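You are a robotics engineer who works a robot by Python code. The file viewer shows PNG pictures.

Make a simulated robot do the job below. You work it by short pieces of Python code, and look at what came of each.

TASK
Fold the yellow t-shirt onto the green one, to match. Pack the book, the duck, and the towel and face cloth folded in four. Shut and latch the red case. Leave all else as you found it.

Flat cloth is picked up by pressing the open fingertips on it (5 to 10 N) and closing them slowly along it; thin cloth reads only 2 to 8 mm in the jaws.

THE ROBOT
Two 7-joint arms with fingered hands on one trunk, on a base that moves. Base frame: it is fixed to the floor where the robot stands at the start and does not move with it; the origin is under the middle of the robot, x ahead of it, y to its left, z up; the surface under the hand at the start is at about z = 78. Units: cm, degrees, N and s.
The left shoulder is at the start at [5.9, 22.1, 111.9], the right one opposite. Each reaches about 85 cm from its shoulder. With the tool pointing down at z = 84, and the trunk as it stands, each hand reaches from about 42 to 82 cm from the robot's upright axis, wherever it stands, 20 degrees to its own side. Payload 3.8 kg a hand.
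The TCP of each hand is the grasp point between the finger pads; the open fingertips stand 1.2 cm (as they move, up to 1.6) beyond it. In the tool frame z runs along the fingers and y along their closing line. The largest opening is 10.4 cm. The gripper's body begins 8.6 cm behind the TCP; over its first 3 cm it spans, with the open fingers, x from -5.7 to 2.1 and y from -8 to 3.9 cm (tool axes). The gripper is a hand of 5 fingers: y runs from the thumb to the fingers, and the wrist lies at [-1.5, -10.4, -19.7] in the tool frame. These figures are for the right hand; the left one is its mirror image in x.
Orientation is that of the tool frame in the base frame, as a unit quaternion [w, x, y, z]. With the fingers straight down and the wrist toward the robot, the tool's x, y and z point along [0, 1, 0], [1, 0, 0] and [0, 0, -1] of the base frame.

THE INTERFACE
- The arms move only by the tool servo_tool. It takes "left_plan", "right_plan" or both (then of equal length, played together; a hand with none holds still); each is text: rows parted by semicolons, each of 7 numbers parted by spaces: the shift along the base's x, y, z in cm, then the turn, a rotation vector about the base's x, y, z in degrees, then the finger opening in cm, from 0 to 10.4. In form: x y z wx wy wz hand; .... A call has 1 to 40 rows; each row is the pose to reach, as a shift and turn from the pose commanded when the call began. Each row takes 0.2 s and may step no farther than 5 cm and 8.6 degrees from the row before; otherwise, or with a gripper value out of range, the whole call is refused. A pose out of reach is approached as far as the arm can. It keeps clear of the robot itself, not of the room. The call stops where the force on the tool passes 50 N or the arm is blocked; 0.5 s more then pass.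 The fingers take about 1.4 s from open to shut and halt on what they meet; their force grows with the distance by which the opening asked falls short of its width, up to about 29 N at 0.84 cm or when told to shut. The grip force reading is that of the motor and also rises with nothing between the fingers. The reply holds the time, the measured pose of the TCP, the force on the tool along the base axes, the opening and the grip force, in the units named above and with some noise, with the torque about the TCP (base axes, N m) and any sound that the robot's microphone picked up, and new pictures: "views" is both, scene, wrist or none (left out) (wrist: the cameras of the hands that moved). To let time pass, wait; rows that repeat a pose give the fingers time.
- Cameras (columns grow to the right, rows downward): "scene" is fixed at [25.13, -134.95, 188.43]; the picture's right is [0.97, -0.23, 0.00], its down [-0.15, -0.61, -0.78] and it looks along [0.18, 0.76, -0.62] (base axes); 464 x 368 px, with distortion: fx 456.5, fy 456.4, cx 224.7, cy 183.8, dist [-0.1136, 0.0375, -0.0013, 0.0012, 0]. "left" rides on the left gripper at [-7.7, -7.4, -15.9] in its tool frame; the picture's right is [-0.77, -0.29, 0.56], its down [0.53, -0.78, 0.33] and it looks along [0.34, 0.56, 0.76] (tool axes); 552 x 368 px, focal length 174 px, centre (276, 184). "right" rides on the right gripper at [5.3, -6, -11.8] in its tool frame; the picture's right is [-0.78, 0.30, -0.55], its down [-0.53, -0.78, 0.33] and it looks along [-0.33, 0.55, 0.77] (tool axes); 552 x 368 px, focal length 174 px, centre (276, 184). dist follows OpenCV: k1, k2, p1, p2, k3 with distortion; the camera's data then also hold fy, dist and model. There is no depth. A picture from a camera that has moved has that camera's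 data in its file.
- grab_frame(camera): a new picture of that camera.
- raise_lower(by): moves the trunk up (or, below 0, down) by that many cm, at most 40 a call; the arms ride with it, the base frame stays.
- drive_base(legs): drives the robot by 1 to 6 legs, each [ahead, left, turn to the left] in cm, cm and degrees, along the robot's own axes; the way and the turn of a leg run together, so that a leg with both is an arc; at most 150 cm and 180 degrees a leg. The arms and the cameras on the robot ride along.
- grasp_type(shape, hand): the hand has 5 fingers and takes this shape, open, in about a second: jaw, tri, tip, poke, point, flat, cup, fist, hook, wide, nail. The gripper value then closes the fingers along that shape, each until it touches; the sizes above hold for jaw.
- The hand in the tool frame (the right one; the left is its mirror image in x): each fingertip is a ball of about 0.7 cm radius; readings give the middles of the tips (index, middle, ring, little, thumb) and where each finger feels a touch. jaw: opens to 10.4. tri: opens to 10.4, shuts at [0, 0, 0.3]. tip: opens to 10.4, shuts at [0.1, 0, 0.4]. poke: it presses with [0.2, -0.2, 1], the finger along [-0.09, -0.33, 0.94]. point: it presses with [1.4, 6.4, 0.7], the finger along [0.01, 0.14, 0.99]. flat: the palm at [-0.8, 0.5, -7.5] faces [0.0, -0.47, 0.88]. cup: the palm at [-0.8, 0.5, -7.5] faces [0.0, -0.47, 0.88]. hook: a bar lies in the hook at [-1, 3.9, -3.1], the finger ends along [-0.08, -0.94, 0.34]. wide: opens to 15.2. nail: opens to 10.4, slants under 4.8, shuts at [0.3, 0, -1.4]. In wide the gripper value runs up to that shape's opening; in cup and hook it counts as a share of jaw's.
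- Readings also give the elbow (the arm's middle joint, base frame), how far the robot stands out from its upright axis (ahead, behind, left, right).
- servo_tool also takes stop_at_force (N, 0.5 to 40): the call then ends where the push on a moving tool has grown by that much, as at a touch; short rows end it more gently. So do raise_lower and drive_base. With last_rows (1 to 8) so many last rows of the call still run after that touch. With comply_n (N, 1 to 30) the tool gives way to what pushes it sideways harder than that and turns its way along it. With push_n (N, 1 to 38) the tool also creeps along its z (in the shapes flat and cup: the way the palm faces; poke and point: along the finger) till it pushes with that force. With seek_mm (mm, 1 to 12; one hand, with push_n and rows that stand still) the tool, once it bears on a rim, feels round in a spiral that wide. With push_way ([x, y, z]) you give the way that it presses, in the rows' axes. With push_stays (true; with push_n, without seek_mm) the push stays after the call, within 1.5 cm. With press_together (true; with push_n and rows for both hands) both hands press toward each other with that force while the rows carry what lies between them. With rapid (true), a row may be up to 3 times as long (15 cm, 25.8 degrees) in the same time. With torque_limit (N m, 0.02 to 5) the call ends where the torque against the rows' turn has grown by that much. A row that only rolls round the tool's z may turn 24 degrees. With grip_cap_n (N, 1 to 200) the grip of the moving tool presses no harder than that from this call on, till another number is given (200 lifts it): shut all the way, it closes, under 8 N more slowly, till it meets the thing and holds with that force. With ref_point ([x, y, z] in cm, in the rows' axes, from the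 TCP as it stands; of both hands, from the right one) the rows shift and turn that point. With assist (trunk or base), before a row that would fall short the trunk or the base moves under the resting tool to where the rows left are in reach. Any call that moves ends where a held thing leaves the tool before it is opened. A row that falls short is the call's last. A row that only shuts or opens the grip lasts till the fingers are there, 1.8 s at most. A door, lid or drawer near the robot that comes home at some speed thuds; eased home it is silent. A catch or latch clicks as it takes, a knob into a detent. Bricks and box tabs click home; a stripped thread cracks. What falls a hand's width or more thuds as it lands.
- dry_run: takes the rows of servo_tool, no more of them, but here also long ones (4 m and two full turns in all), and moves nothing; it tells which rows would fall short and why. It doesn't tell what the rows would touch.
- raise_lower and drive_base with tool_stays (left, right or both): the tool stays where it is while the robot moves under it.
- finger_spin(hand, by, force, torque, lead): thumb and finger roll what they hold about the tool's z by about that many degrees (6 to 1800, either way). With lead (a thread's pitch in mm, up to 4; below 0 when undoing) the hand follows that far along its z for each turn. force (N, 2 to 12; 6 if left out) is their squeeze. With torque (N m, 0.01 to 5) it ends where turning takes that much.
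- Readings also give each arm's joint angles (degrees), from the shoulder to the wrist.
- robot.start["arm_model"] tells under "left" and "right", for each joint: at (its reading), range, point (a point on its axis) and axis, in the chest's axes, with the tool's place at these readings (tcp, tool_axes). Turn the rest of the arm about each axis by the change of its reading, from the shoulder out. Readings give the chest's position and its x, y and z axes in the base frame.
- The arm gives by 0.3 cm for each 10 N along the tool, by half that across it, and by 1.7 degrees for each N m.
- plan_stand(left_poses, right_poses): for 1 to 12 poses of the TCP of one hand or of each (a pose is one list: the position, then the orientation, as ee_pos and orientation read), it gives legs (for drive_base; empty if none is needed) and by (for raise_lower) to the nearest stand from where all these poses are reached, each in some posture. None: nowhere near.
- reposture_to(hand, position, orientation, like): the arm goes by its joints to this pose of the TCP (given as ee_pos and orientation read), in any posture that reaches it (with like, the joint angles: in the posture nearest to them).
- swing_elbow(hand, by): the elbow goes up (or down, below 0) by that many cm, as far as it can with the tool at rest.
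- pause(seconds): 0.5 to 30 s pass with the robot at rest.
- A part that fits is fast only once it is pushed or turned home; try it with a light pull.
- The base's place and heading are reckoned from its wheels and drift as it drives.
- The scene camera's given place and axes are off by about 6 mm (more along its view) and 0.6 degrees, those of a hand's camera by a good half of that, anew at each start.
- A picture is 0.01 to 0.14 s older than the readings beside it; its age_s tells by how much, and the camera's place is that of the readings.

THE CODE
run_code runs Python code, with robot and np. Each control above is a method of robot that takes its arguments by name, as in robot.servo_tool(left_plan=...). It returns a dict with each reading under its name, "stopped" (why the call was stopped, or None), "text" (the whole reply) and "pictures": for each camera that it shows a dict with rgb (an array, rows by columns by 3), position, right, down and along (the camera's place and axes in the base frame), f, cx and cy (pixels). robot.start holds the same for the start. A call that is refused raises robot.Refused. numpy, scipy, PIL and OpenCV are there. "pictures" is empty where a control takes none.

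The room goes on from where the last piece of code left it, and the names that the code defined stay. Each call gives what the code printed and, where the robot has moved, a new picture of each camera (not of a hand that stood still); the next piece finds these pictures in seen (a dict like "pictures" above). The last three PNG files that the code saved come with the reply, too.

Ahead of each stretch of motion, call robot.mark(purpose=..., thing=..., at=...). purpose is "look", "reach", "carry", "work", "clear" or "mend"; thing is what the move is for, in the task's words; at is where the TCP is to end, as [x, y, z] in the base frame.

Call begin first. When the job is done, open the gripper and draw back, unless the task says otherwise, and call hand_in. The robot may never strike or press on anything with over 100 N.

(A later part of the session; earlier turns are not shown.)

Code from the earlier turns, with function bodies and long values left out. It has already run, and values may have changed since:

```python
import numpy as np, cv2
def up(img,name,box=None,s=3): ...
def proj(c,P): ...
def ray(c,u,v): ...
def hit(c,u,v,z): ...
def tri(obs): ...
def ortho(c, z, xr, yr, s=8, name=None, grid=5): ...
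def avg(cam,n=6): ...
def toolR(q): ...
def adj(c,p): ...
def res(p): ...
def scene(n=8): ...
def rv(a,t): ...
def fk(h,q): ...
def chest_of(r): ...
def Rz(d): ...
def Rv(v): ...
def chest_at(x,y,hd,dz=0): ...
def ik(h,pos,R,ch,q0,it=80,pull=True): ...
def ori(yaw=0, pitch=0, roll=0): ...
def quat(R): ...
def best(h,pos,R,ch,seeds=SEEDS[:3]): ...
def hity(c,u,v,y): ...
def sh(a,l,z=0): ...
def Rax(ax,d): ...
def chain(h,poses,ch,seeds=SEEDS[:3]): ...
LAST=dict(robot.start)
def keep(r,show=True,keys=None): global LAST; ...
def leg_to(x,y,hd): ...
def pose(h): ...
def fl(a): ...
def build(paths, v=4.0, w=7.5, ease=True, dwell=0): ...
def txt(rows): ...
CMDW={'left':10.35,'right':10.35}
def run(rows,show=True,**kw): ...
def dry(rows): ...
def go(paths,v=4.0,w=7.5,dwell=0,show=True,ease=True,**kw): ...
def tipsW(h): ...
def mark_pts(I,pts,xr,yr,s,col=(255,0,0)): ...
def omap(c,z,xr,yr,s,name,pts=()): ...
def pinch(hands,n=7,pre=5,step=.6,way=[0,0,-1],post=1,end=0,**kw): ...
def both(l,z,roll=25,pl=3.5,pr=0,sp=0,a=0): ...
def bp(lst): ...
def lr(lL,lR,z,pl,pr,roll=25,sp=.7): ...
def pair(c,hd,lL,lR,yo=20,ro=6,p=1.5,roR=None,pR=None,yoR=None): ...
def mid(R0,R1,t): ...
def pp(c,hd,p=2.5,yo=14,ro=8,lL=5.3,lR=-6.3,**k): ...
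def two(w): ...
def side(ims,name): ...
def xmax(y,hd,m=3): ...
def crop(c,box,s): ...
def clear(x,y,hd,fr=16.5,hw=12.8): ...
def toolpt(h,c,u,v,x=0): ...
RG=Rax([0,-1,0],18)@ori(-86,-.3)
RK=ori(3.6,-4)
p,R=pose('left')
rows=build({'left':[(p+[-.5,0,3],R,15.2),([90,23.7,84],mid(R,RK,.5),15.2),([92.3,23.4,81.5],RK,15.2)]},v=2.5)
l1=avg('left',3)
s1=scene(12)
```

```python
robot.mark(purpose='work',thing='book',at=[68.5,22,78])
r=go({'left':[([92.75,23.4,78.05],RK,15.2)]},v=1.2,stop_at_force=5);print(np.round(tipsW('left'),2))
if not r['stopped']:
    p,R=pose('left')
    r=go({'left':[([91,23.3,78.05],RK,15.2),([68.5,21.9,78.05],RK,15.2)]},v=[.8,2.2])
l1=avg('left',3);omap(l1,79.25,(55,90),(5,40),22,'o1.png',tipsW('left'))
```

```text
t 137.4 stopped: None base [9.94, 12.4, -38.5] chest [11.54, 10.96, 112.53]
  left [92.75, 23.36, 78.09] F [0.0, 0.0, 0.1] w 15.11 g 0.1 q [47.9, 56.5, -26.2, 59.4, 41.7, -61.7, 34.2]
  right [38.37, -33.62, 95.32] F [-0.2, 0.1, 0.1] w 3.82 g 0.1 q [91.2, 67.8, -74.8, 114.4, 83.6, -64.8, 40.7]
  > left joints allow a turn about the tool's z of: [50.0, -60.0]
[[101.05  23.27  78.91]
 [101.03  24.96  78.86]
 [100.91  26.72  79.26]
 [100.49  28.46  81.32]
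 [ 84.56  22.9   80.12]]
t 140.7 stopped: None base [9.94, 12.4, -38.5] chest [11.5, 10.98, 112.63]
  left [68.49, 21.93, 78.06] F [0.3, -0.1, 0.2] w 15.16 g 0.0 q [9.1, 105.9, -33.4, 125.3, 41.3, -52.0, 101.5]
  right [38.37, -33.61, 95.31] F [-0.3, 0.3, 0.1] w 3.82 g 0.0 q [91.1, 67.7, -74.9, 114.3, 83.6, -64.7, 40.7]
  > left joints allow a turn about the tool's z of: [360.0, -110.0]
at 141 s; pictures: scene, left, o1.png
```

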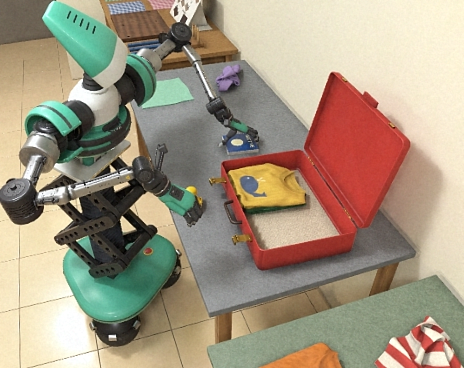

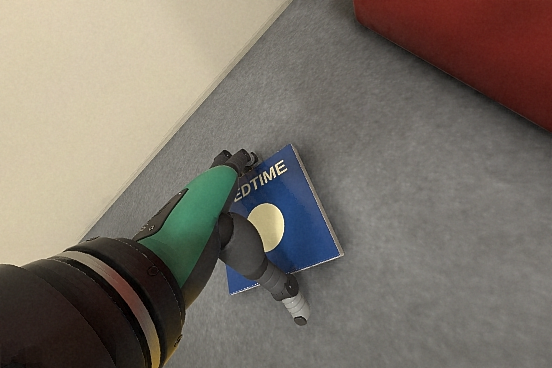

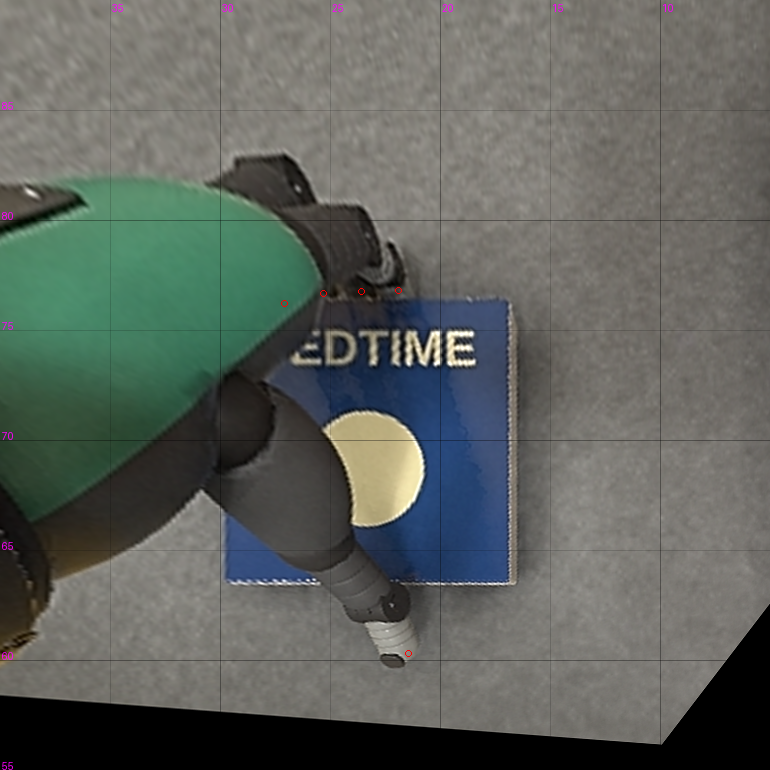

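```python
robot.mark(purpose='clear',thing='book',at=[72,18,92])
p,R=pose('left')
go({'left':[(p+[.6,0,3],R,15.2),([73,17,92],ori(-25,0,-10),15.2)]},v=3.5,show=False)
robot.mark(purpose='reach',thing='book',at=[56,47,92])
r=keep(robot.drive_base(legs=[leg_to(10.5,4.5,1.5)]))
keep(robot.grasp_type(shape='tip',hand='left'),False);keep(robot.grasp_type(shape='tip',hand='right'),False)
keep(robot.grab_frame(camera='scene'),False)
print(LAST['left_fingertips'],LAST['right_fingertips'],LAST['left_width'],LAST['right_width'])
l1=avg('left',3);r1=avg('right',3)
side([ortho(c,79.25,(55,95),(-5,40),14) for c in (l1,r1)],'o1.png');ortho(r1,87.3,(45,100),(-55,10),16,'o2.png')
```

```text
t 144.6 stopped: None base [10.4, 4.34, 0.6] chest [12.51, 4.33, 112.64]
  left [56.62, 47.54, 91.98] F [0.3, 0.9, 0.4] w 15.16 g 0.1 q [18.6, 123.0, -30.4, 117.7, 96.9, -22.9, 39.4]
  right [61.42, -13.55, 95.32] F [-0.3, 0.3, 0.0] w 3.82 g 0.0 q [91.1, 67.7, -74.9, 114.3, 83.6, -64.7, 40.7]
[[-0.16, 5.8, 0.2], [0.87, -0.5, -4.73], [2.54, -0.67, -5.49], [3.64, -0.86, -6.09], [0.01, -5.98, 0.2]] [[0.12, 5.44, 0.37], [-0.83, -0.25, -4.49], [-2.49, -0.72, -5.21], [-3.58, -0.78, -5.74], [0.05, -5.9, 0.16]] 9.27 9.48
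at 147 s; pictures: scene, right, left, o1.png, o2.png
```

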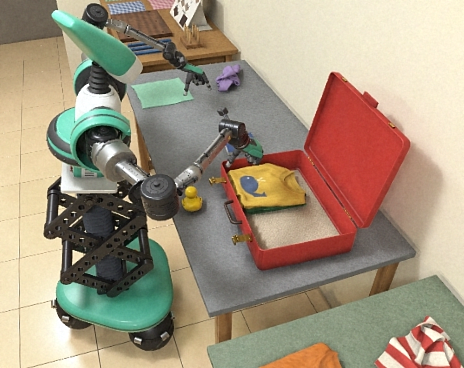

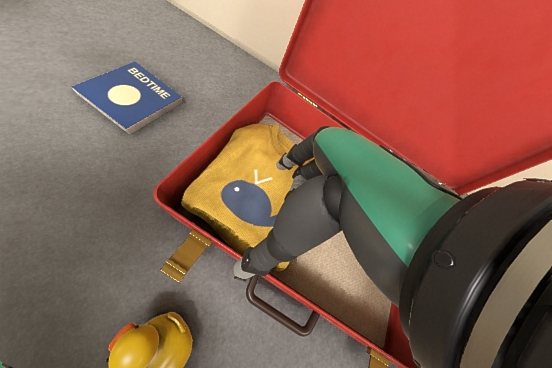

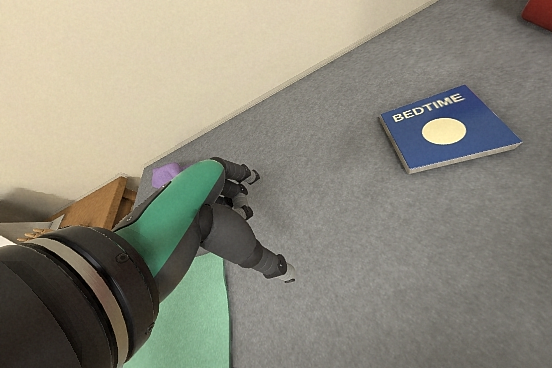

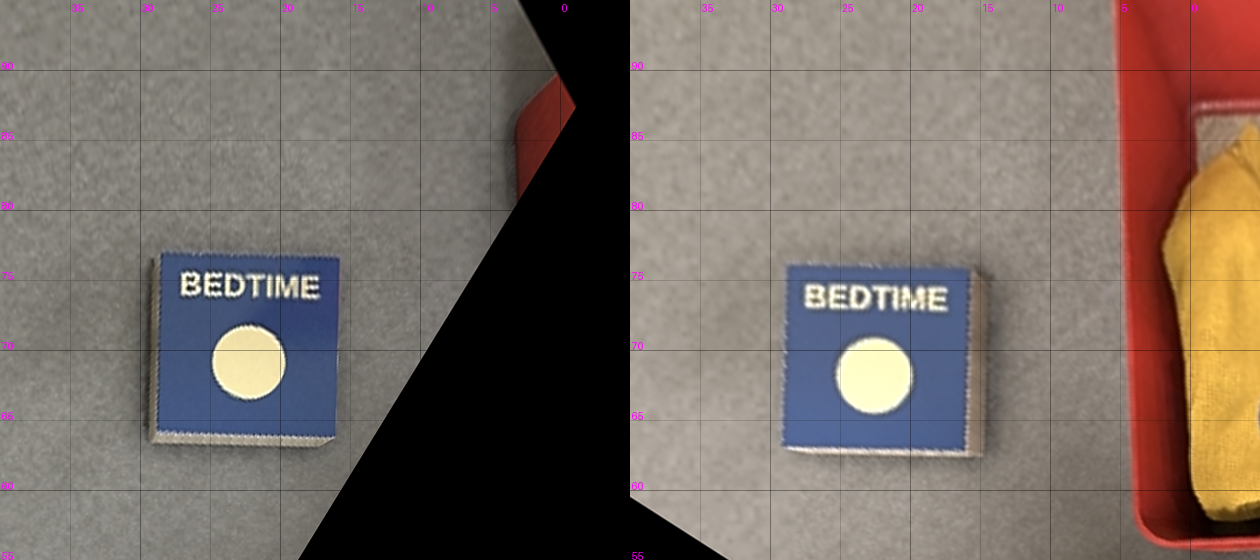

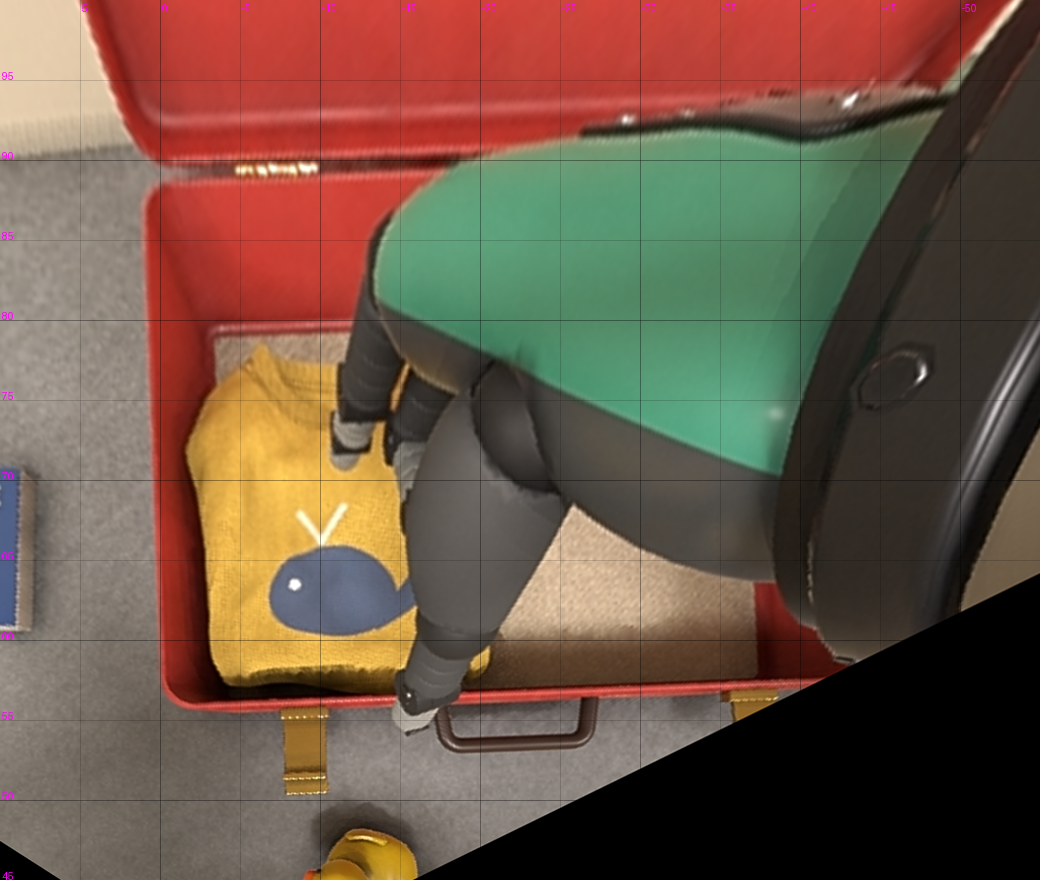

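```python
CMDW['left']=CMDW['right']=10.35
BC=np.array([70,22.35,0])
a,b=pair(BC+[0,0,82],-1,8.1,-8.1,0,12,0)
rows=build({'left':[([66,37,89],mid(pose('left')[1],a[1],.6),8),(a[0],a[1],7)],'right':[([67,6,94],mid(pose('right')[1],b[1],.7),8),(b[0],b[1],7)]},v=3.5);dry(rows)
robot.mark(purpose='reach',thing='book',at=fl(b[0]-[0,0,3]))
r=run(rows)
l1=avg('left',3);r1=avg('right',3)
side([mark_pts(ortho(c,79.25,(55,85),(7,38),22),list(tipsW(h)[[0,4]]),(55,85),(7,38),22) for c,h in ((l1,'left'),(r1,'right'))],'o1.png');print(np.round(tipsW('left'),2),np.round(tipsW('right'),2))
```

```text
dry 12 rows: every row is in reach
left fingertips at the last pose, as now bent (base frame): [[75.9, 30.2, 81.8], [69.7, 32.3, 86.4], [69.5, 34.0, 86.9], [69.4, 35.2, 87.2], [64.1, 30.5, 81.8]]
right fingertips at the last pose, as now bent (base frame): [[75.7, 14.3, 81.8], [69.5, 12.5, 86.4], [69.1, 10.8, 86.8], [69.0, 9.5, 87.2], [63.9, 14.5, 81.9]]
t 151.8 stopped: None base [10.4, 4.35, 0.5] chest [12.49, 4.32, 112.64]
  left [70.17, 30.4, 82.03] F [0.3, 1.2, 0.8] w 7.13 g 0.1 q [-48.4, 134.4, 26.2, 96.0, 81.7, -15.1, 59.8]
  right [69.87, 14.24, 82.0] F [-0.2, -0.2, 0.0] w 7.27 g 0.1 q [86.2, 11.4, -90.7, 79.2, 43.2, -63.8, 83.4]
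  > left joints allow a turn about the tool's z of: [0.0, -80.0]
  > right joints allow a turn about the tool's z of: [70.0, -50.0]
[[74.3  30.22 81.58]
 [69.72 32.25 86.48]
 [69.59 34.04 86.87]
 [69.57 35.13 87.35]
 [65.94 30.46 81.81]] [[74.07 14.28 81.63]
 [69.41 12.34 86.41]
 [69.23 10.68 86.84]
 [69.    9.44 87.31]
 [65.56 14.35 81.74]]
at 152 s; pictures: scene, right, left, o1.png
```

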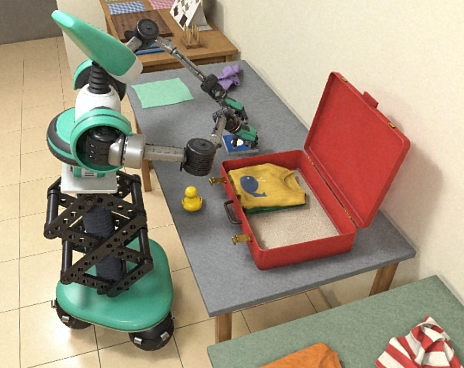

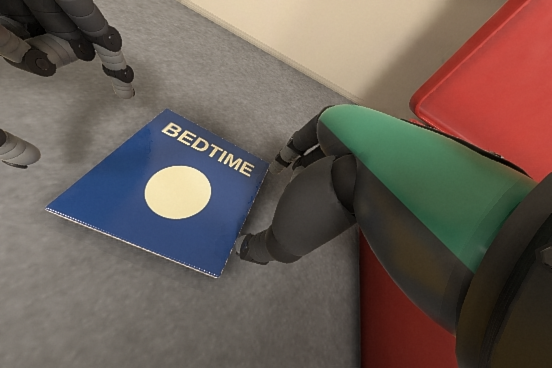

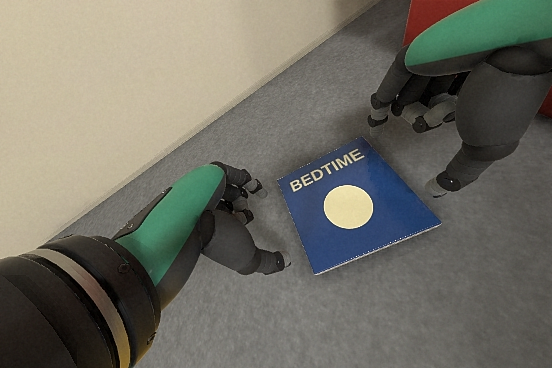

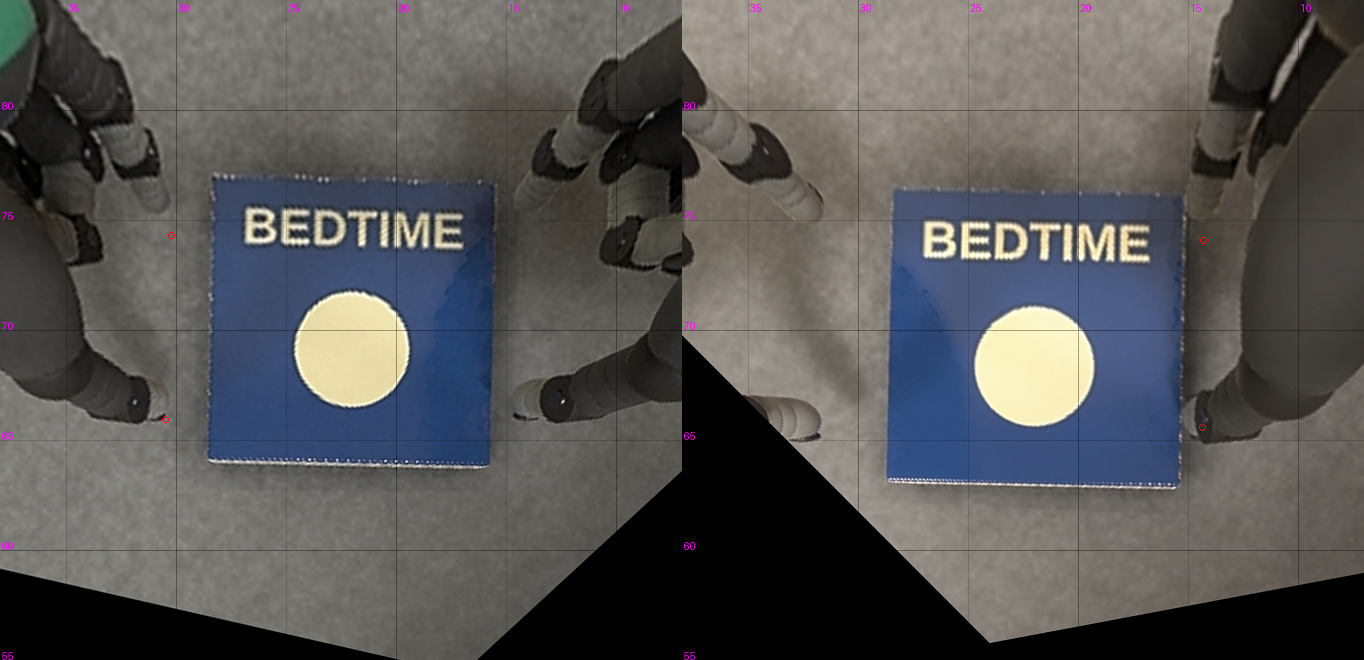

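```python
print(LAST['left_elbow'])
r=keep(robot.swing_elbow(hand='left',by=-26));print(LAST['left_elbow'])
BC=np.array([70.1,22.0,0])
a,b=pair(BC+[0,0,79.6],-1,7.9,-7.9,0,12,1.2)
go({'left':[(a[0],a[1],7)],'right':[(b[0],b[1],7)]},v=1.5,show=False)
rows={h:np.array([[0,0,0,0,0,0,7]]*4) for h in('left','right')}
r=run(rows,push_n=2,push_way=[0,0,-1]);print(np.round(tipsW('left')[[0,4]],2),np.round(tipsW('right')[[0,4]],2))
```

```text
[35.7, 46.48, 120.91]
t 153.1 stopped: None base [10.4, 4.35, 0.5] chest [12.53, 4.33, 112.65]
  left [70.15, 30.5, 81.96] F [0.5, 1.0, 0.8] w 7.13 g 0.0 q [-67.0, 121.0, 55.1, 96.0, 73.8, -30.6, 51.1]
  right [69.89, 14.24, 81.93] F [-0.1, 0.2, 0.0] w 7.29 g 0.1 q [86.0, 11.4, -90.5, 79.1, 43.1, -63.8, 83.2]
  > left hand out of reach, approached as far as the arm can: row 1
[33.21, 50.3, 114.2]
t 156.2 stopped: None base [10.4, 4.35, 0.5] chest [12.49, 4.33, 112.71]
  left [70.2, 29.84, 79.54] F [0.3, 1.1, 0.9] w 7.13 g 0.0 q [-66.0, 124.2, 48.2, 95.3, 66.3, -23.8, 61.0]
  right [69.92, 14.23, 79.28] F [-0.2, -0.3, 0.4] w 6.76 g 1.5 q [83.5, 10.9, -92.3, 78.0, 38.5, -61.5, 86.2]
  > left_mean force: [0.4, 1.1, 0.91]
  > right_mean force: [0.02, -0.48, 0.15]
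  > left joints allow a turn about the tool's z of: [0.0, -70.0]
  > right joints allow a turn about the tool's z of: [70.0, -40.0]
[[74.34 29.67 79.21]
 [65.98 29.89 79.2 ]] [[73.81 14.23 78.94]
 [65.96 14.27 78.88]]
at 156 s; pictures: scene, right, left
```

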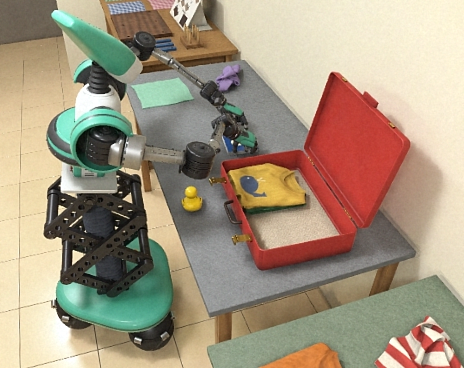

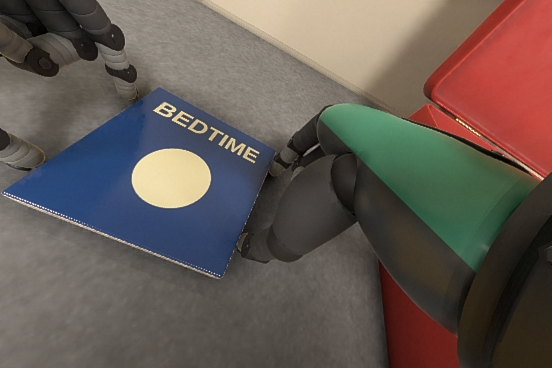

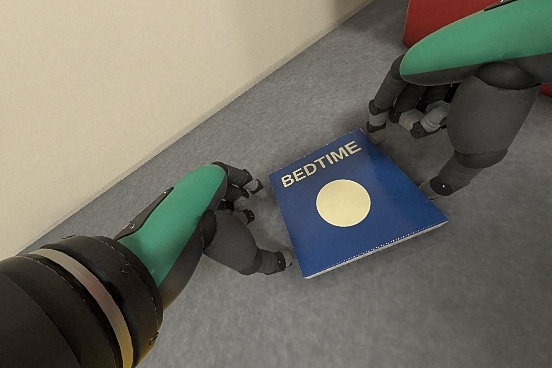

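```python
ch=chest_of(LAST)
def simrep(h,qa,qb,n=9):
    for t in np.linspace(0,1,n):
        x,R,P,A=fk(h,qa+(qb-qa)*t);print(np.round(ch[1]@x+ch[0],1),'wrist',np.round(ch[1]@P[5]+ch[0]),'elbow',np.round(ch[1]@P[3]+ch[0]))
P1=np.array([69,36,88.]);R1=a[1]
qa,e,mg,_=ik('left',P1,R1,ch,LAST['left_joint angles'],30,pull=False);print(np.round(qa),e)
for seed in ([30,50,-10,95,50,-60,10],[45,65,-40,95,70,-45,10]):
    qb,e,mg,_=ik('left',[70,33,87],R1,ch,seed,30,pull=False);print(np.round(qb),e,mg)
    simrep('left',qa,qb)
```

```text
[-51. 113.  45.  99.  88. -32.  36.] 1.3710857460171832e-14
[ 39.  44. -16.  98.  50. -73.  21.] 3.077838133431513e-14 41.57537753536987
[69. 36. 88.] wrist [ 58.  42. 107.] elbow [ 29.  53. 117.]
[67.6 44.7 89.8] wrist [ 56.  48. 109.] elbow [ 24.  54. 116.]
[65.2 50.9 90.2] wrist [ 53.  52. 109.] elbow [ 21.  55. 114.]
[63.  54.3 89. ] wrist [ 51.  55. 108.] elbow [ 18.  56. 111.]
[62.  54.7 86.9] wrist [ 50.  55. 106.] elbow [ 17.  55. 106.]
[62.4 52.2 84.8] wrist [ 51.  54. 104.] elbow [ 18.  54. 102.]
[64.3 47.4 83.7] wrist [ 53.  51. 103.] elbow [21. 52. 98.]
[67.1 40.8 84.3] wrist [ 56.  45. 103.] elbow [25. 49. 96.]
[70. 33. 87.] wrist [ 59.  39. 106.] elbow [29. 46. 95.]
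[ 53.  60. -40.  98.  62. -60.  31.] 1.6074219379891543e-14 45.79135729200215
[69. 36. 88.] wrist [ 58.  42. 107.] elbow [ 29.  53. 117.]
[67.8 43.9 89.6] wrist [ 56.  47. 109.] elbow [ 25.  54. 117.]
[65.8 49.5 90. ] wrist [ 54.  51. 109.] elbow [ 22.  55. 116.]
[64.  52.4 89.1] wrist [ 52.  53. 108.] elbow [ 20.  56. 113.]
[63.2 52.5 87.3] wrist [ 51.  54. 106.] elbow [ 19.  56. 110.]
[63.7 50.1 85.6] wrist [ 52.  53. 105.] elbow [ 19.  55. 107.]
[65.4 45.6 84.7] wrist [ 54.  49. 104.] elbow [ 22.  54. 104.]
[67.7 39.7 85.1] wrist [ 57.  45. 104.] elbow [ 25.  53. 102.]
[70. 33. 87.] wrist [ 59.  39. 106.] elbow [ 29.  51. 102.]
at 156 s; pictures: none, as the robot has not moved
```

```python
robot.mark(purpose='mend',thing='book',at=[70,32,87])
go({'left':[([69.8,33,88],R1,7)]},v=3,show=False)
qb,e,mg,_=ik('left',[70,32,87],R1,ch,[45,50,-25,98,55,-68,25],30,pull=False)
r=keep(robot.reposture_to(hand='left',position=[70,32,87],orientation=quat(R1),like=fl(qb)))
robot.mark(purpose='reach',thing='book',at=fl(a[0]))
a,b=pair(BC+[0,0,79.05],-1,7.8,-7.7,0,12,1.2)
r=go({'left':[(a[0]+[0,.2,3],a[1],7),(a[0],a[1],7)],'right':[(pose('right')[0],b[1],7),(b[0],b[1],7)]},v=[3,1.3],dwell=2)
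print(np.round(tipsW('left')[[0,4]],2),np.round(tipsW('right')[[0,4]],2))
l1=avg('left',3);r1=avg('right',3);up(l1['rgb'],'a.png',(220,80,480,300),4.5);up(r1['rgb'],'b.png',(0,60,330,300),4)
```

```text
t 161.0 stopped: None base [10.4, 4.35, 0.5] chest [12.5, 4.34, 112.6]
  left [70.07, 31.98, 86.94] F [0.4, 1.3, 0.9] w 7.13 g 0.1 q [43.3, 49.8, -24.6, 98.8, 53.5, -68.8, 26.5]
  right [69.94, 14.25, 79.32] F [-0.2, 0.0, 0.1] w 7.2 g 0.3 q [83.3, 10.9, -91.8, 78.1, 38.3, -61.8, 85.9]
t 162.8 stopped: None base [10.4, 4.35, 0.5] chest [12.5, 4.32, 112.6]
  left [70.2, 29.86, 79.09] F [0.4, 1.0, 0.8] w 7.13 g 0.1 q [37.9, 45.5, -28.4, 95.1, 46.5, -60.3, 27.1]
  right [69.99, 14.29, 79.1] F [0.2, -0.4, 0.6] w 7.27 g 0.1 q [83.0, 10.7, -91.9, 77.6, 38.0, -61.5, 85.9]
  > left_mean force: [0.46, 1.09, 0.8]
  > right_mean force: [-0.18, -0.7, 0.67]
  > right_touch: [[0.55, 4.19, 0.65], -, -, -, [0.68, -4.3, 0.49]]
  > left joints allow a turn about the tool's z of: [100.0, -140.0]
  > right joints allow a turn about the tool's z of: [70.0, -40.0]
[[74.34 29.69 78.74]
 [65.98 29.91 78.76]] [[74.2  14.3  78.79]
 [65.75 14.37 78.67]]
at 163 s; pictures: scene, right, left, a.png, b.png
```

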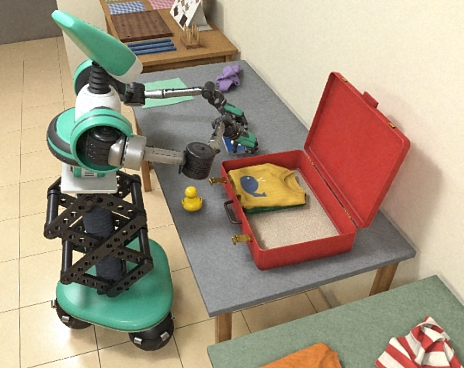

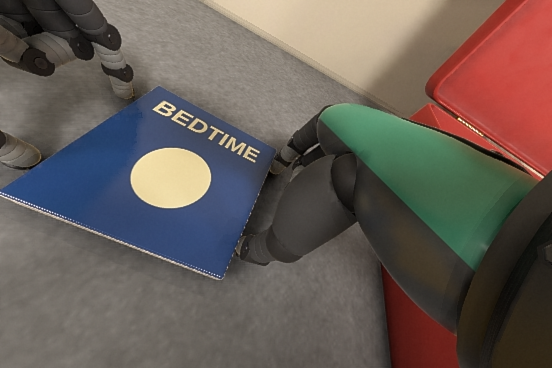

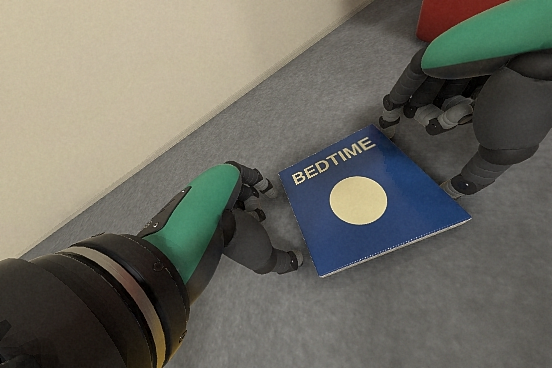

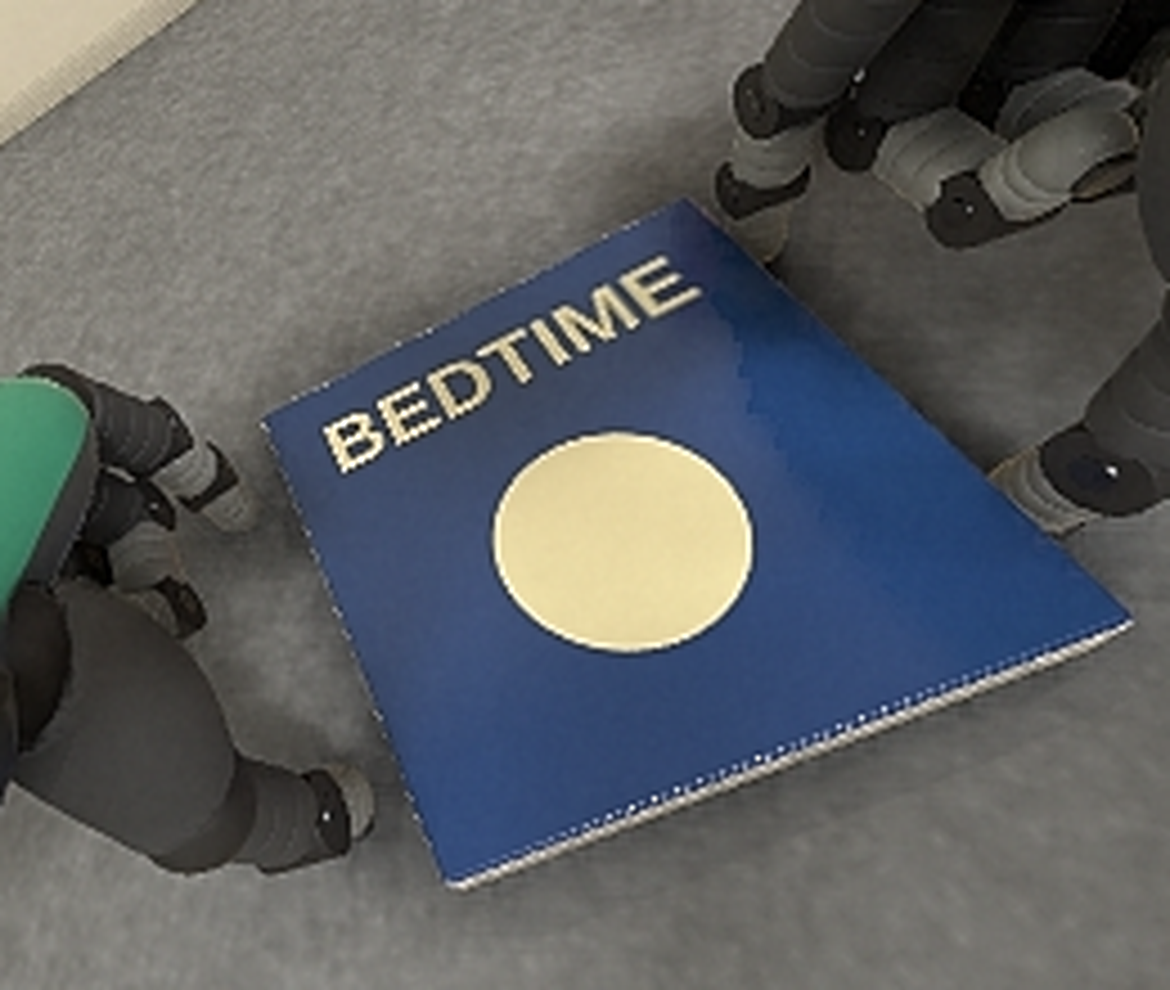

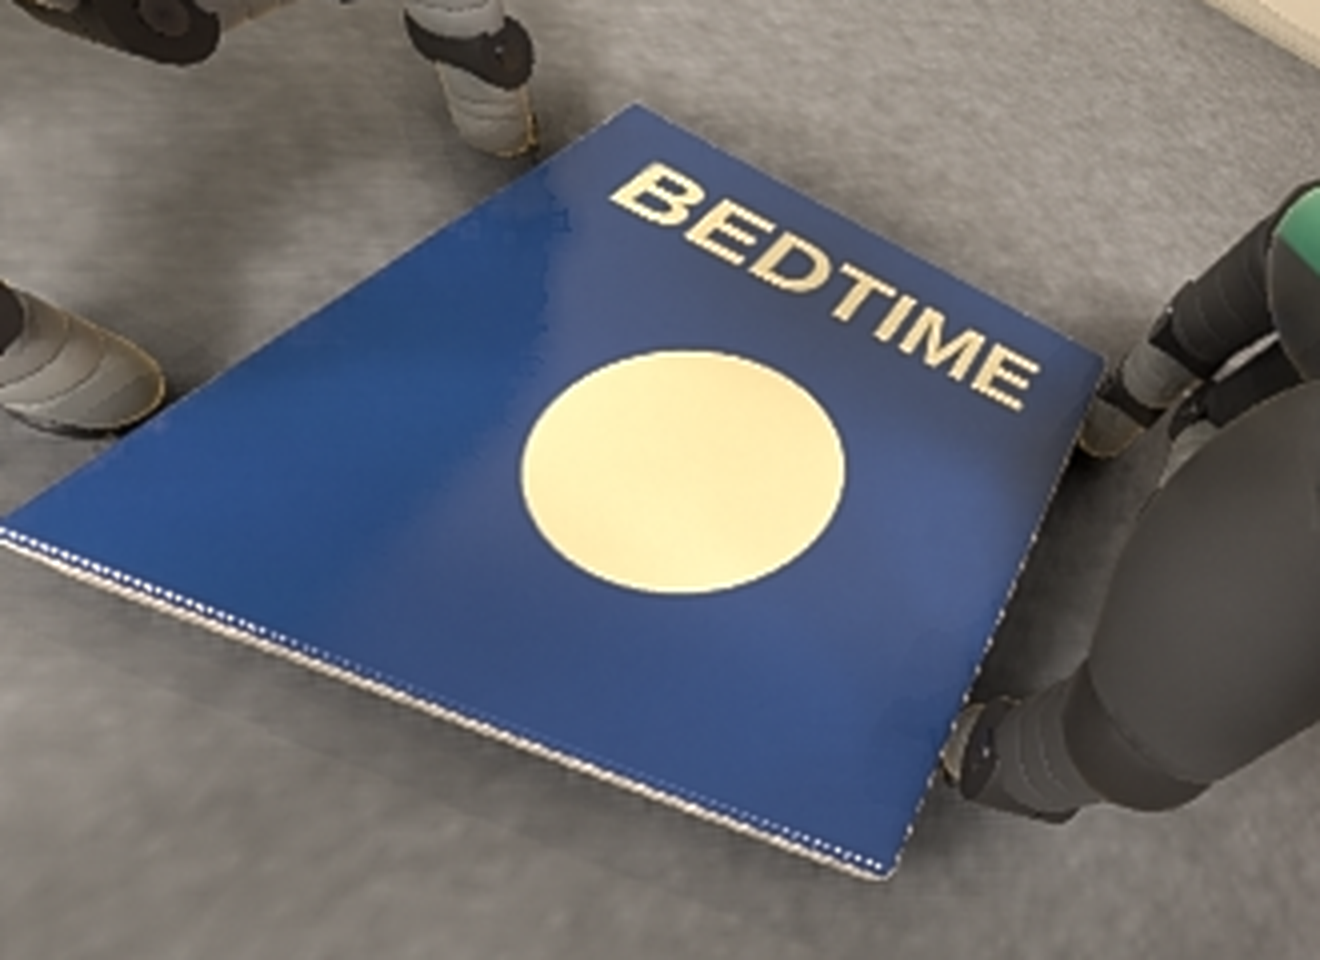

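```python
print('L thumb seen by right cam',hity(r1,113/4,378/4+60,29.9),'L index',hity(r1,488/4,117/4+60,29.7),'R thumb seen by left',hity(l1,1035/4.5+220,495/4.5+80,14.4))
pl,Rl=pose('left');pr,Rr=pose('right')
robot.mark(purpose='work',thing='book',at=fl(pr))
go({'left':[(pl+[0,-.7,-.15],Rl,7)],'right':[(pr+[0,0,-.1],Rr,7)]},v=1,show=False)
def both_rows(rows): return {'left':np.array(rows,float),'right':np.array(rows,float)}
r=run(both_rows([[0,0,0,0,0,0,7]]*6),push_n=7,press_together=True,ref_point=[0,7.3,0])
print(np.round(tipsW('left')[[0,4]],2),np.round(tipsW('right')[[0,4]],2))
```

```text
L thumb seen by right cam [65.7341979  29.9        79.10600577] L index [73.44779456 29.7        79.7926281 ] R thumb seen by left [66.40914175 14.4        77.79631431]
t 165.4 stopped: None base [10.4, 4.35, 0.5] chest [12.48, 4.32, 112.6]
  left [70.18, 28.74, 78.97] F [0.3, 7.3, 0.9] w 7.06 g 0.1 q [38.2, 44.3, -29.2, 95.6, 44.6, -60.9, 28.6]
  right [70.0, 14.66, 78.99] F [-0.5, -6.5, 1.1] w 6.88 g 0.0 q [82.8, 9.8, -91.8, 76.6, 38.0, -61.7, 85.7]
  > left_mean force: [0.38, 4.63, 0.83]
  > left_touch: [[-0.39, 4.22, 0.5], -, -, -, [-0.41, -4.35, 0.44]]
  > right_mean force: [-0.21, -4.12, 1.22]
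  > right_touch: [[0.44, 4.21, 0.51], -, -, -, [0.23, -4.42, 0.58]]
  > left joints allow a turn about the tool's z of: [100.0, -140.0]
  > right joints allow a turn about the tool's z of: [60.0, -40.0]
[[74.43 28.64 78.61]
 [65.93 29.02 78.54]] [[74.2  14.67 78.69]
 [65.73 14.76 78.66]]
at 165 s; pictures: scene, right, left
```

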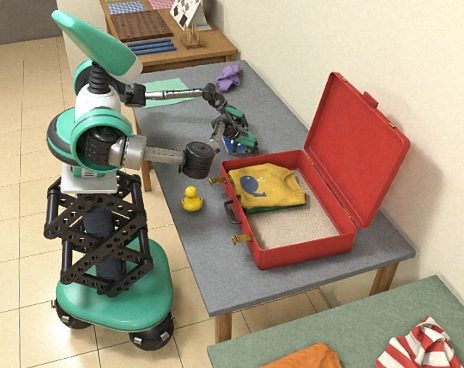

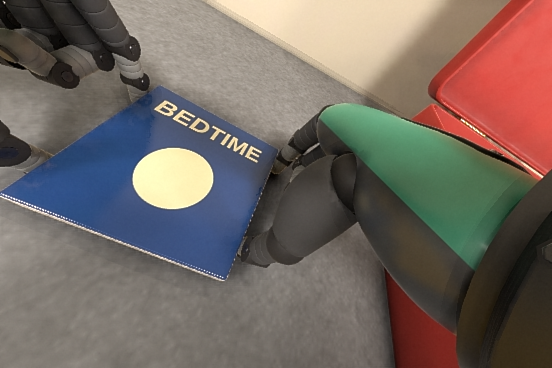

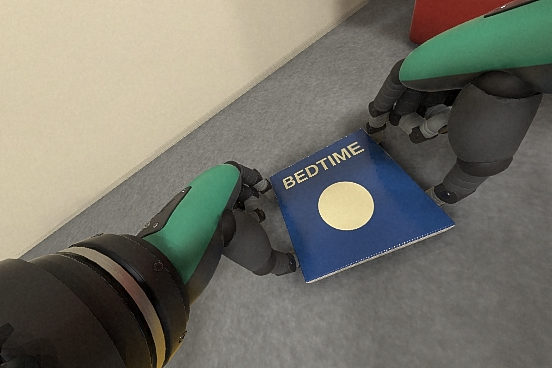

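```python
robot.mark(purpose='carry',thing='book',at=[70,14.7,92])
r=run(both_rows([[0,0,z,0,0,0,7] for z in (.3,.9,1.7,2.5,3)]),push_n=9,press_together=True,ref_point=[0,7.0,0])
```

```text
t 166.9 stopped: None base [10.4, 4.35, 0.5] chest [12.51, 4.34, 112.6]
  left [70.14, 28.77, 81.84] F [0.0, 9.8, -0.1] w 7.13 g 0.1 q [40.2, 45.2, -28.2, 98.0, 45.9, -64.9, 29.3]
  right [70.08, 14.63, 81.79] F [0.3, -8.4, -0.2] w 7.06 g 0.0 q [84.8, 10.5, -89.7, 78.8, 39.9, -64.8, 84.4]
  > left_touch: [[-0.48, 4.27, 0.52], -, -, -, [-0.66, -4.33, 0.39]]
  > right_touch: [[0.47, 4.23, 0.51], -, -, -, [0.34, -4.28, 0.36]]
  > left joints allow a turn about the tool's z of: [110.0, -150.0]
  > right joints allow a turn about the tool's z of: [70.0, -50.0]
at 167 s; pictures: scene, right, left
```

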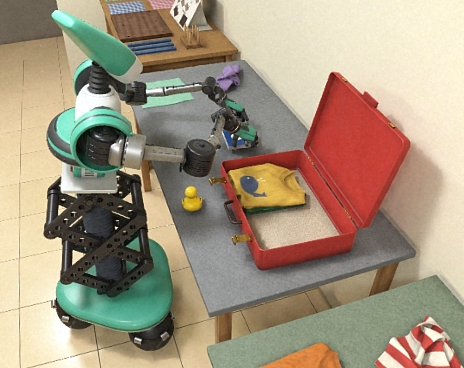

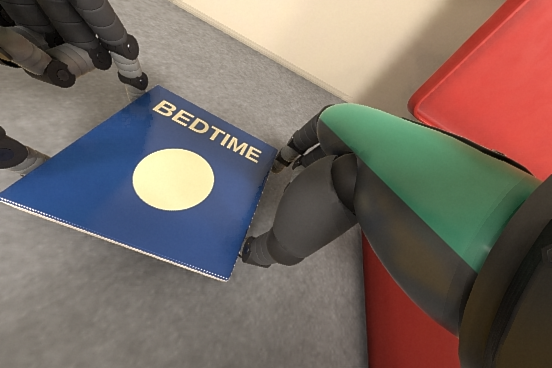

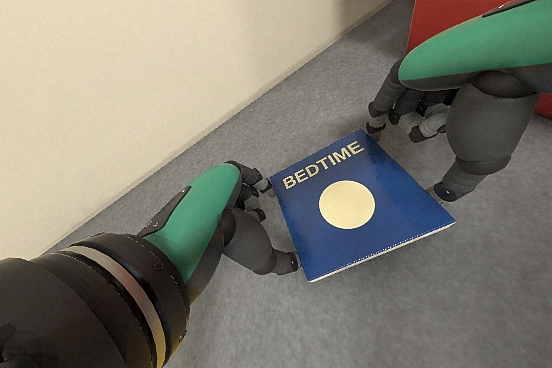

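```python
def carry(wps,v=2.2,n=9,**kw):
    p=pose('right')[0];R=pose('right')[1]
    rows=build({'right':[(p+np.array(w[:3]),Rz(w[3] if len(w)>3 else 0)@R,CMDW['right']) for w in wps]},v=v)['right']
    ref=fl((pose('left')[0]-p)/2)
    return run({'left':rows,'right':rows},push_n=n,press_together=True,ref_point=ref,**kw)
robot.mark(purpose='carry',thing='book',at=[72,-38,80])
r=carry([(0,-2,7),(0,-9,11),(0,-20,11.2)],show=False)
print(r['stopped'],LAST['right_ee_pos'],LAST['left_ee_pos'],LAST['left_force'],LAST['right_force'],r.get('left_touch'),r.get('right_touch'))
if not r['stopped'] and abs(LAST['left_force'][1])>6:
    r=keep(robot.drive_base(legs=[leg_to(10.6,-22,0.5)]))
l1=avg('left',3);r1=avg('right',3);s1=scene()
side([ortho(c,87.3,(50,95),(-52,-10),11) for c in (l1,r1,s1)],'o1.png');side([ortho(c,78.5,(50,95),(-52,-10),11) for c in (l1,r1,s1)],'o2.png')
```

```text
None [69.92, -5.49, 93.13] [70.23, 8.89, 93.18] [0.6, 1.2, 0.7] [0.0, 0.3, 0.5] None None
at 170 s; pictures: scene, right, left, o1.png, o2.png
```

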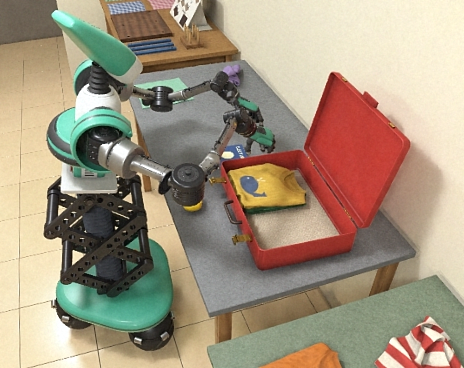

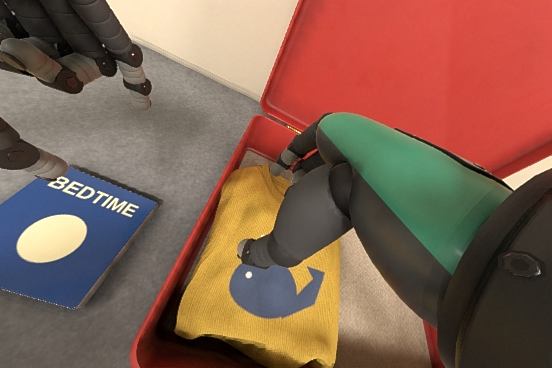

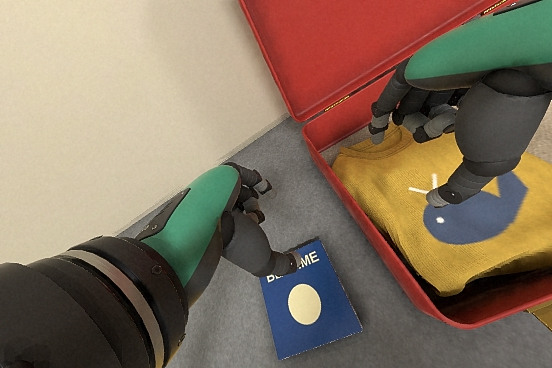

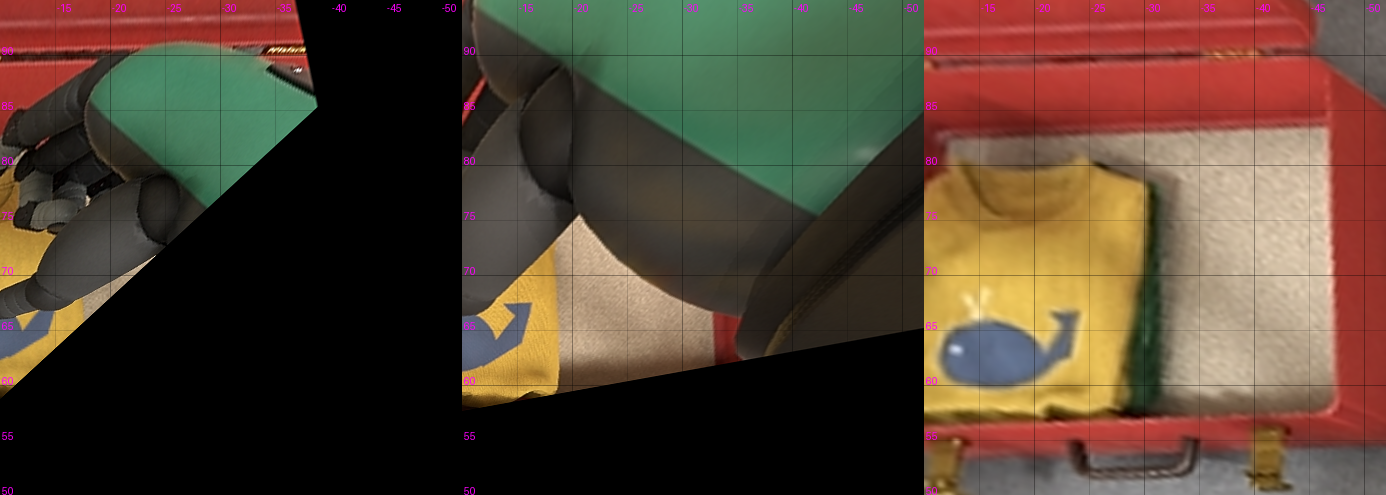

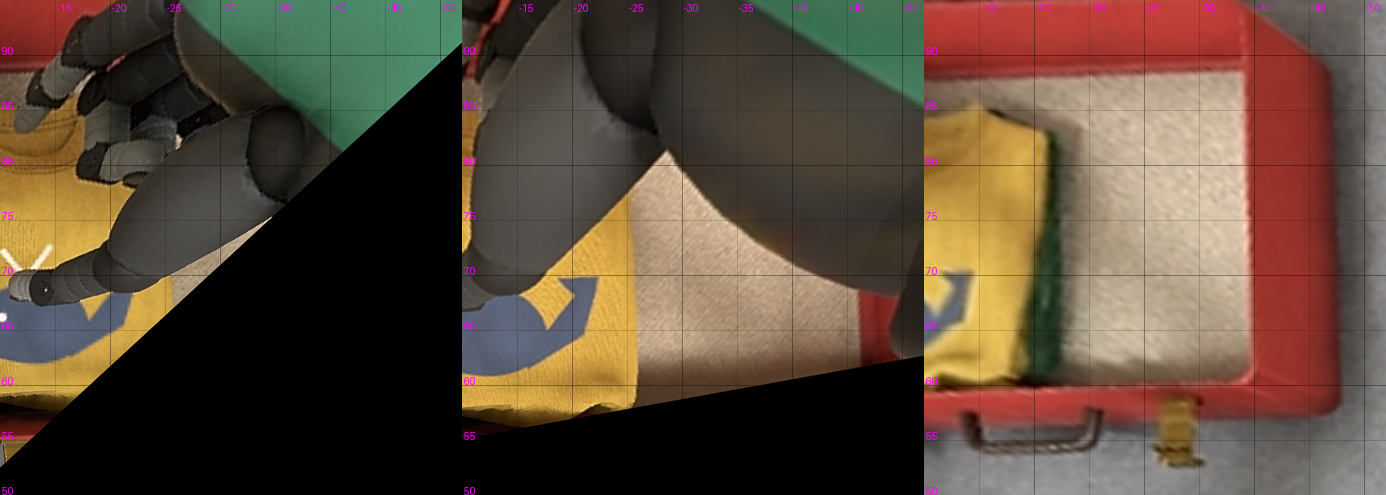

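```python
print(r['text'])
side([ortho(c,79.25,(50,85),(-5,28),16) for c in (l1,r1)],'o1.png')
```

```text
time_s: 169.9
left_ee_pos: [70.23, 8.89, 93.18]
left_orientation: [0.079, 0.71, 0.697, -0.064]
left_force: [0.6, 1.2, 0.7]
left_torque: [-0.11, 0.12, -0.11]
left_width: 6.95
left_grasp_force: 0.1
left_shape: tip
left_fingertips: [[0.05, 4.05, 0.38], [0.87, -0.5, -4.73], [2.54, -0.67, -5.49], [3.51, -0.71, -6.18], [-0.04, -4.23, 0.3]]
left_joint angles: [61.5, 21.7, -41.6, 99.3, 32.2, -87.5, 48.3]
left_elbow: [39.4, 35.61, 96.39]
right_ee_pos: [69.92, -5.49, 93.13]
right_orientation: [-0.066, 0.71, 0.697, 0.083]
right_force: [0.0, 0.3, 0.5]
right_torque: [-0.05, 0.04, -0.02]
right_width: 6.88
right_grasp_force: 0.1
right_shape: tip
right_fingertips: [[0.13, 4.16, 0.34], [-0.83, -0.37, -4.77], [-2.49, -0.75, -5.45], [-3.6, -0.95, -6.19], [-0.08, -4.27, 0.28]]
right_joint angles: [87.3, 45.7, -74.9, 104.1, 54.8, -68.9, 65.6]
right_elbow: [38.68, -36.49, 107.8]
left joints allow a turn about the tool's z of: [130.0, -50.0]
right joints allow a turn about the tool's z of: [130.0, -140.0]
trunk travel left (down, up): [-20.0, 25.6]
robot x, y, heading: [10.4, 4.35, 0.5]
stands out: [65.0, 38.0, 39.0, 48.0]
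chest position: [12.51, 4.3, 112.6]
chest axes: [[0.985, 0.0057, -0.1723], [-0.0057, 1.0, 0.0002], [0.1723, 0.0008, 0.9851]]
at 170 s; pictures: o1.png
```

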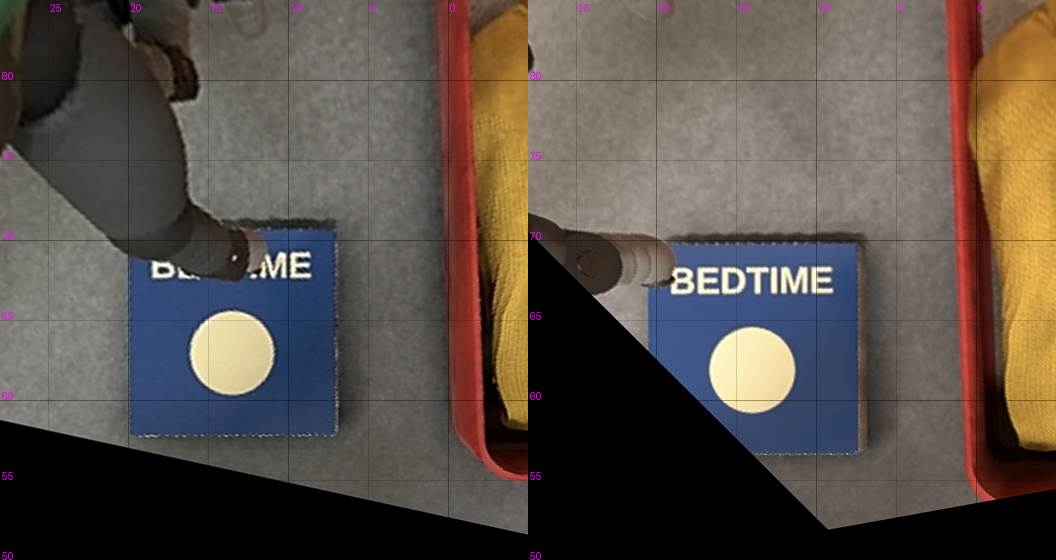

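```python
robot.mark(purpose='mend',thing='book',at=[63.7,10.5,79])
RLb=ori(0,1.2,-10);RRa=ori(0,1.2,-12);RRb=ori(0,1.2,8)
rows=build({'left':[([66,22,90],RLb,7),([63.9,25.6,84],RLb,7),([63.9,25.6,79.0],RLb,7)],'right':[([66,4,93],ori(0,1.2,-6),7),([63.4,5.9,85.5],RRa,7),([63.4,5.9,79.15],RRa,7)]},v=[3.5,3,1.8]);dry(rows)
r=run(rows)
l1=avg('left',3);r1=avg('right',3)
side([mark_pts(ortho(c,79.25,(50,80),(-3,30),20),list(tipsW(h)[[0,4]]),(50,80),(-3,30),20) for c,h in ((l1,'left'),(r1,'right'))],'o1.png')
```

```text
dry 12 rows: every row is in reach
left fingertips at the last pose, as now bent (base frame): [[67.9, 25.5, 78.7], [63.4, 27.3, 83.4], [63.0, 29.0, 83.9], [62.9, 30.2, 84.4], [59.6, 25.5, 78.6]]
right fingertips at the last pose, as now bent (base frame): [[67.7, 5.9, 78.8], [63.0, 6.0, 83.9], [62.7, 4.6, 85.1], [62.5, 3.7, 86.0], [59.2, 5.8, 78.8]]
t 172.8 stopped: None base [10.4, 4.35, 0.5] chest [12.48, 4.32, 112.59]
  left [63.87, 25.63, 78.93] F [0.5, 0.9, 0.6] w 6.95 g 0.0 q [28.8, 48.9, -28.3, 112.3, 37.2, -64.6, 40.9]
  right [63.47, 5.92, 79.21] F [-0.1, -0.2, 0.7] w 6.88 g 0.1 q [85.4, 15.9, -96.0, 94.1, 35.8, -86.7, 80.6]
  > left joints allow a turn about the tool's z of: [190.0, -70.0]
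  > right joints allow a turn about the tool's z of: [90.0, -140.0]
at 173 s; pictures: scene, right, left, o1.png
```

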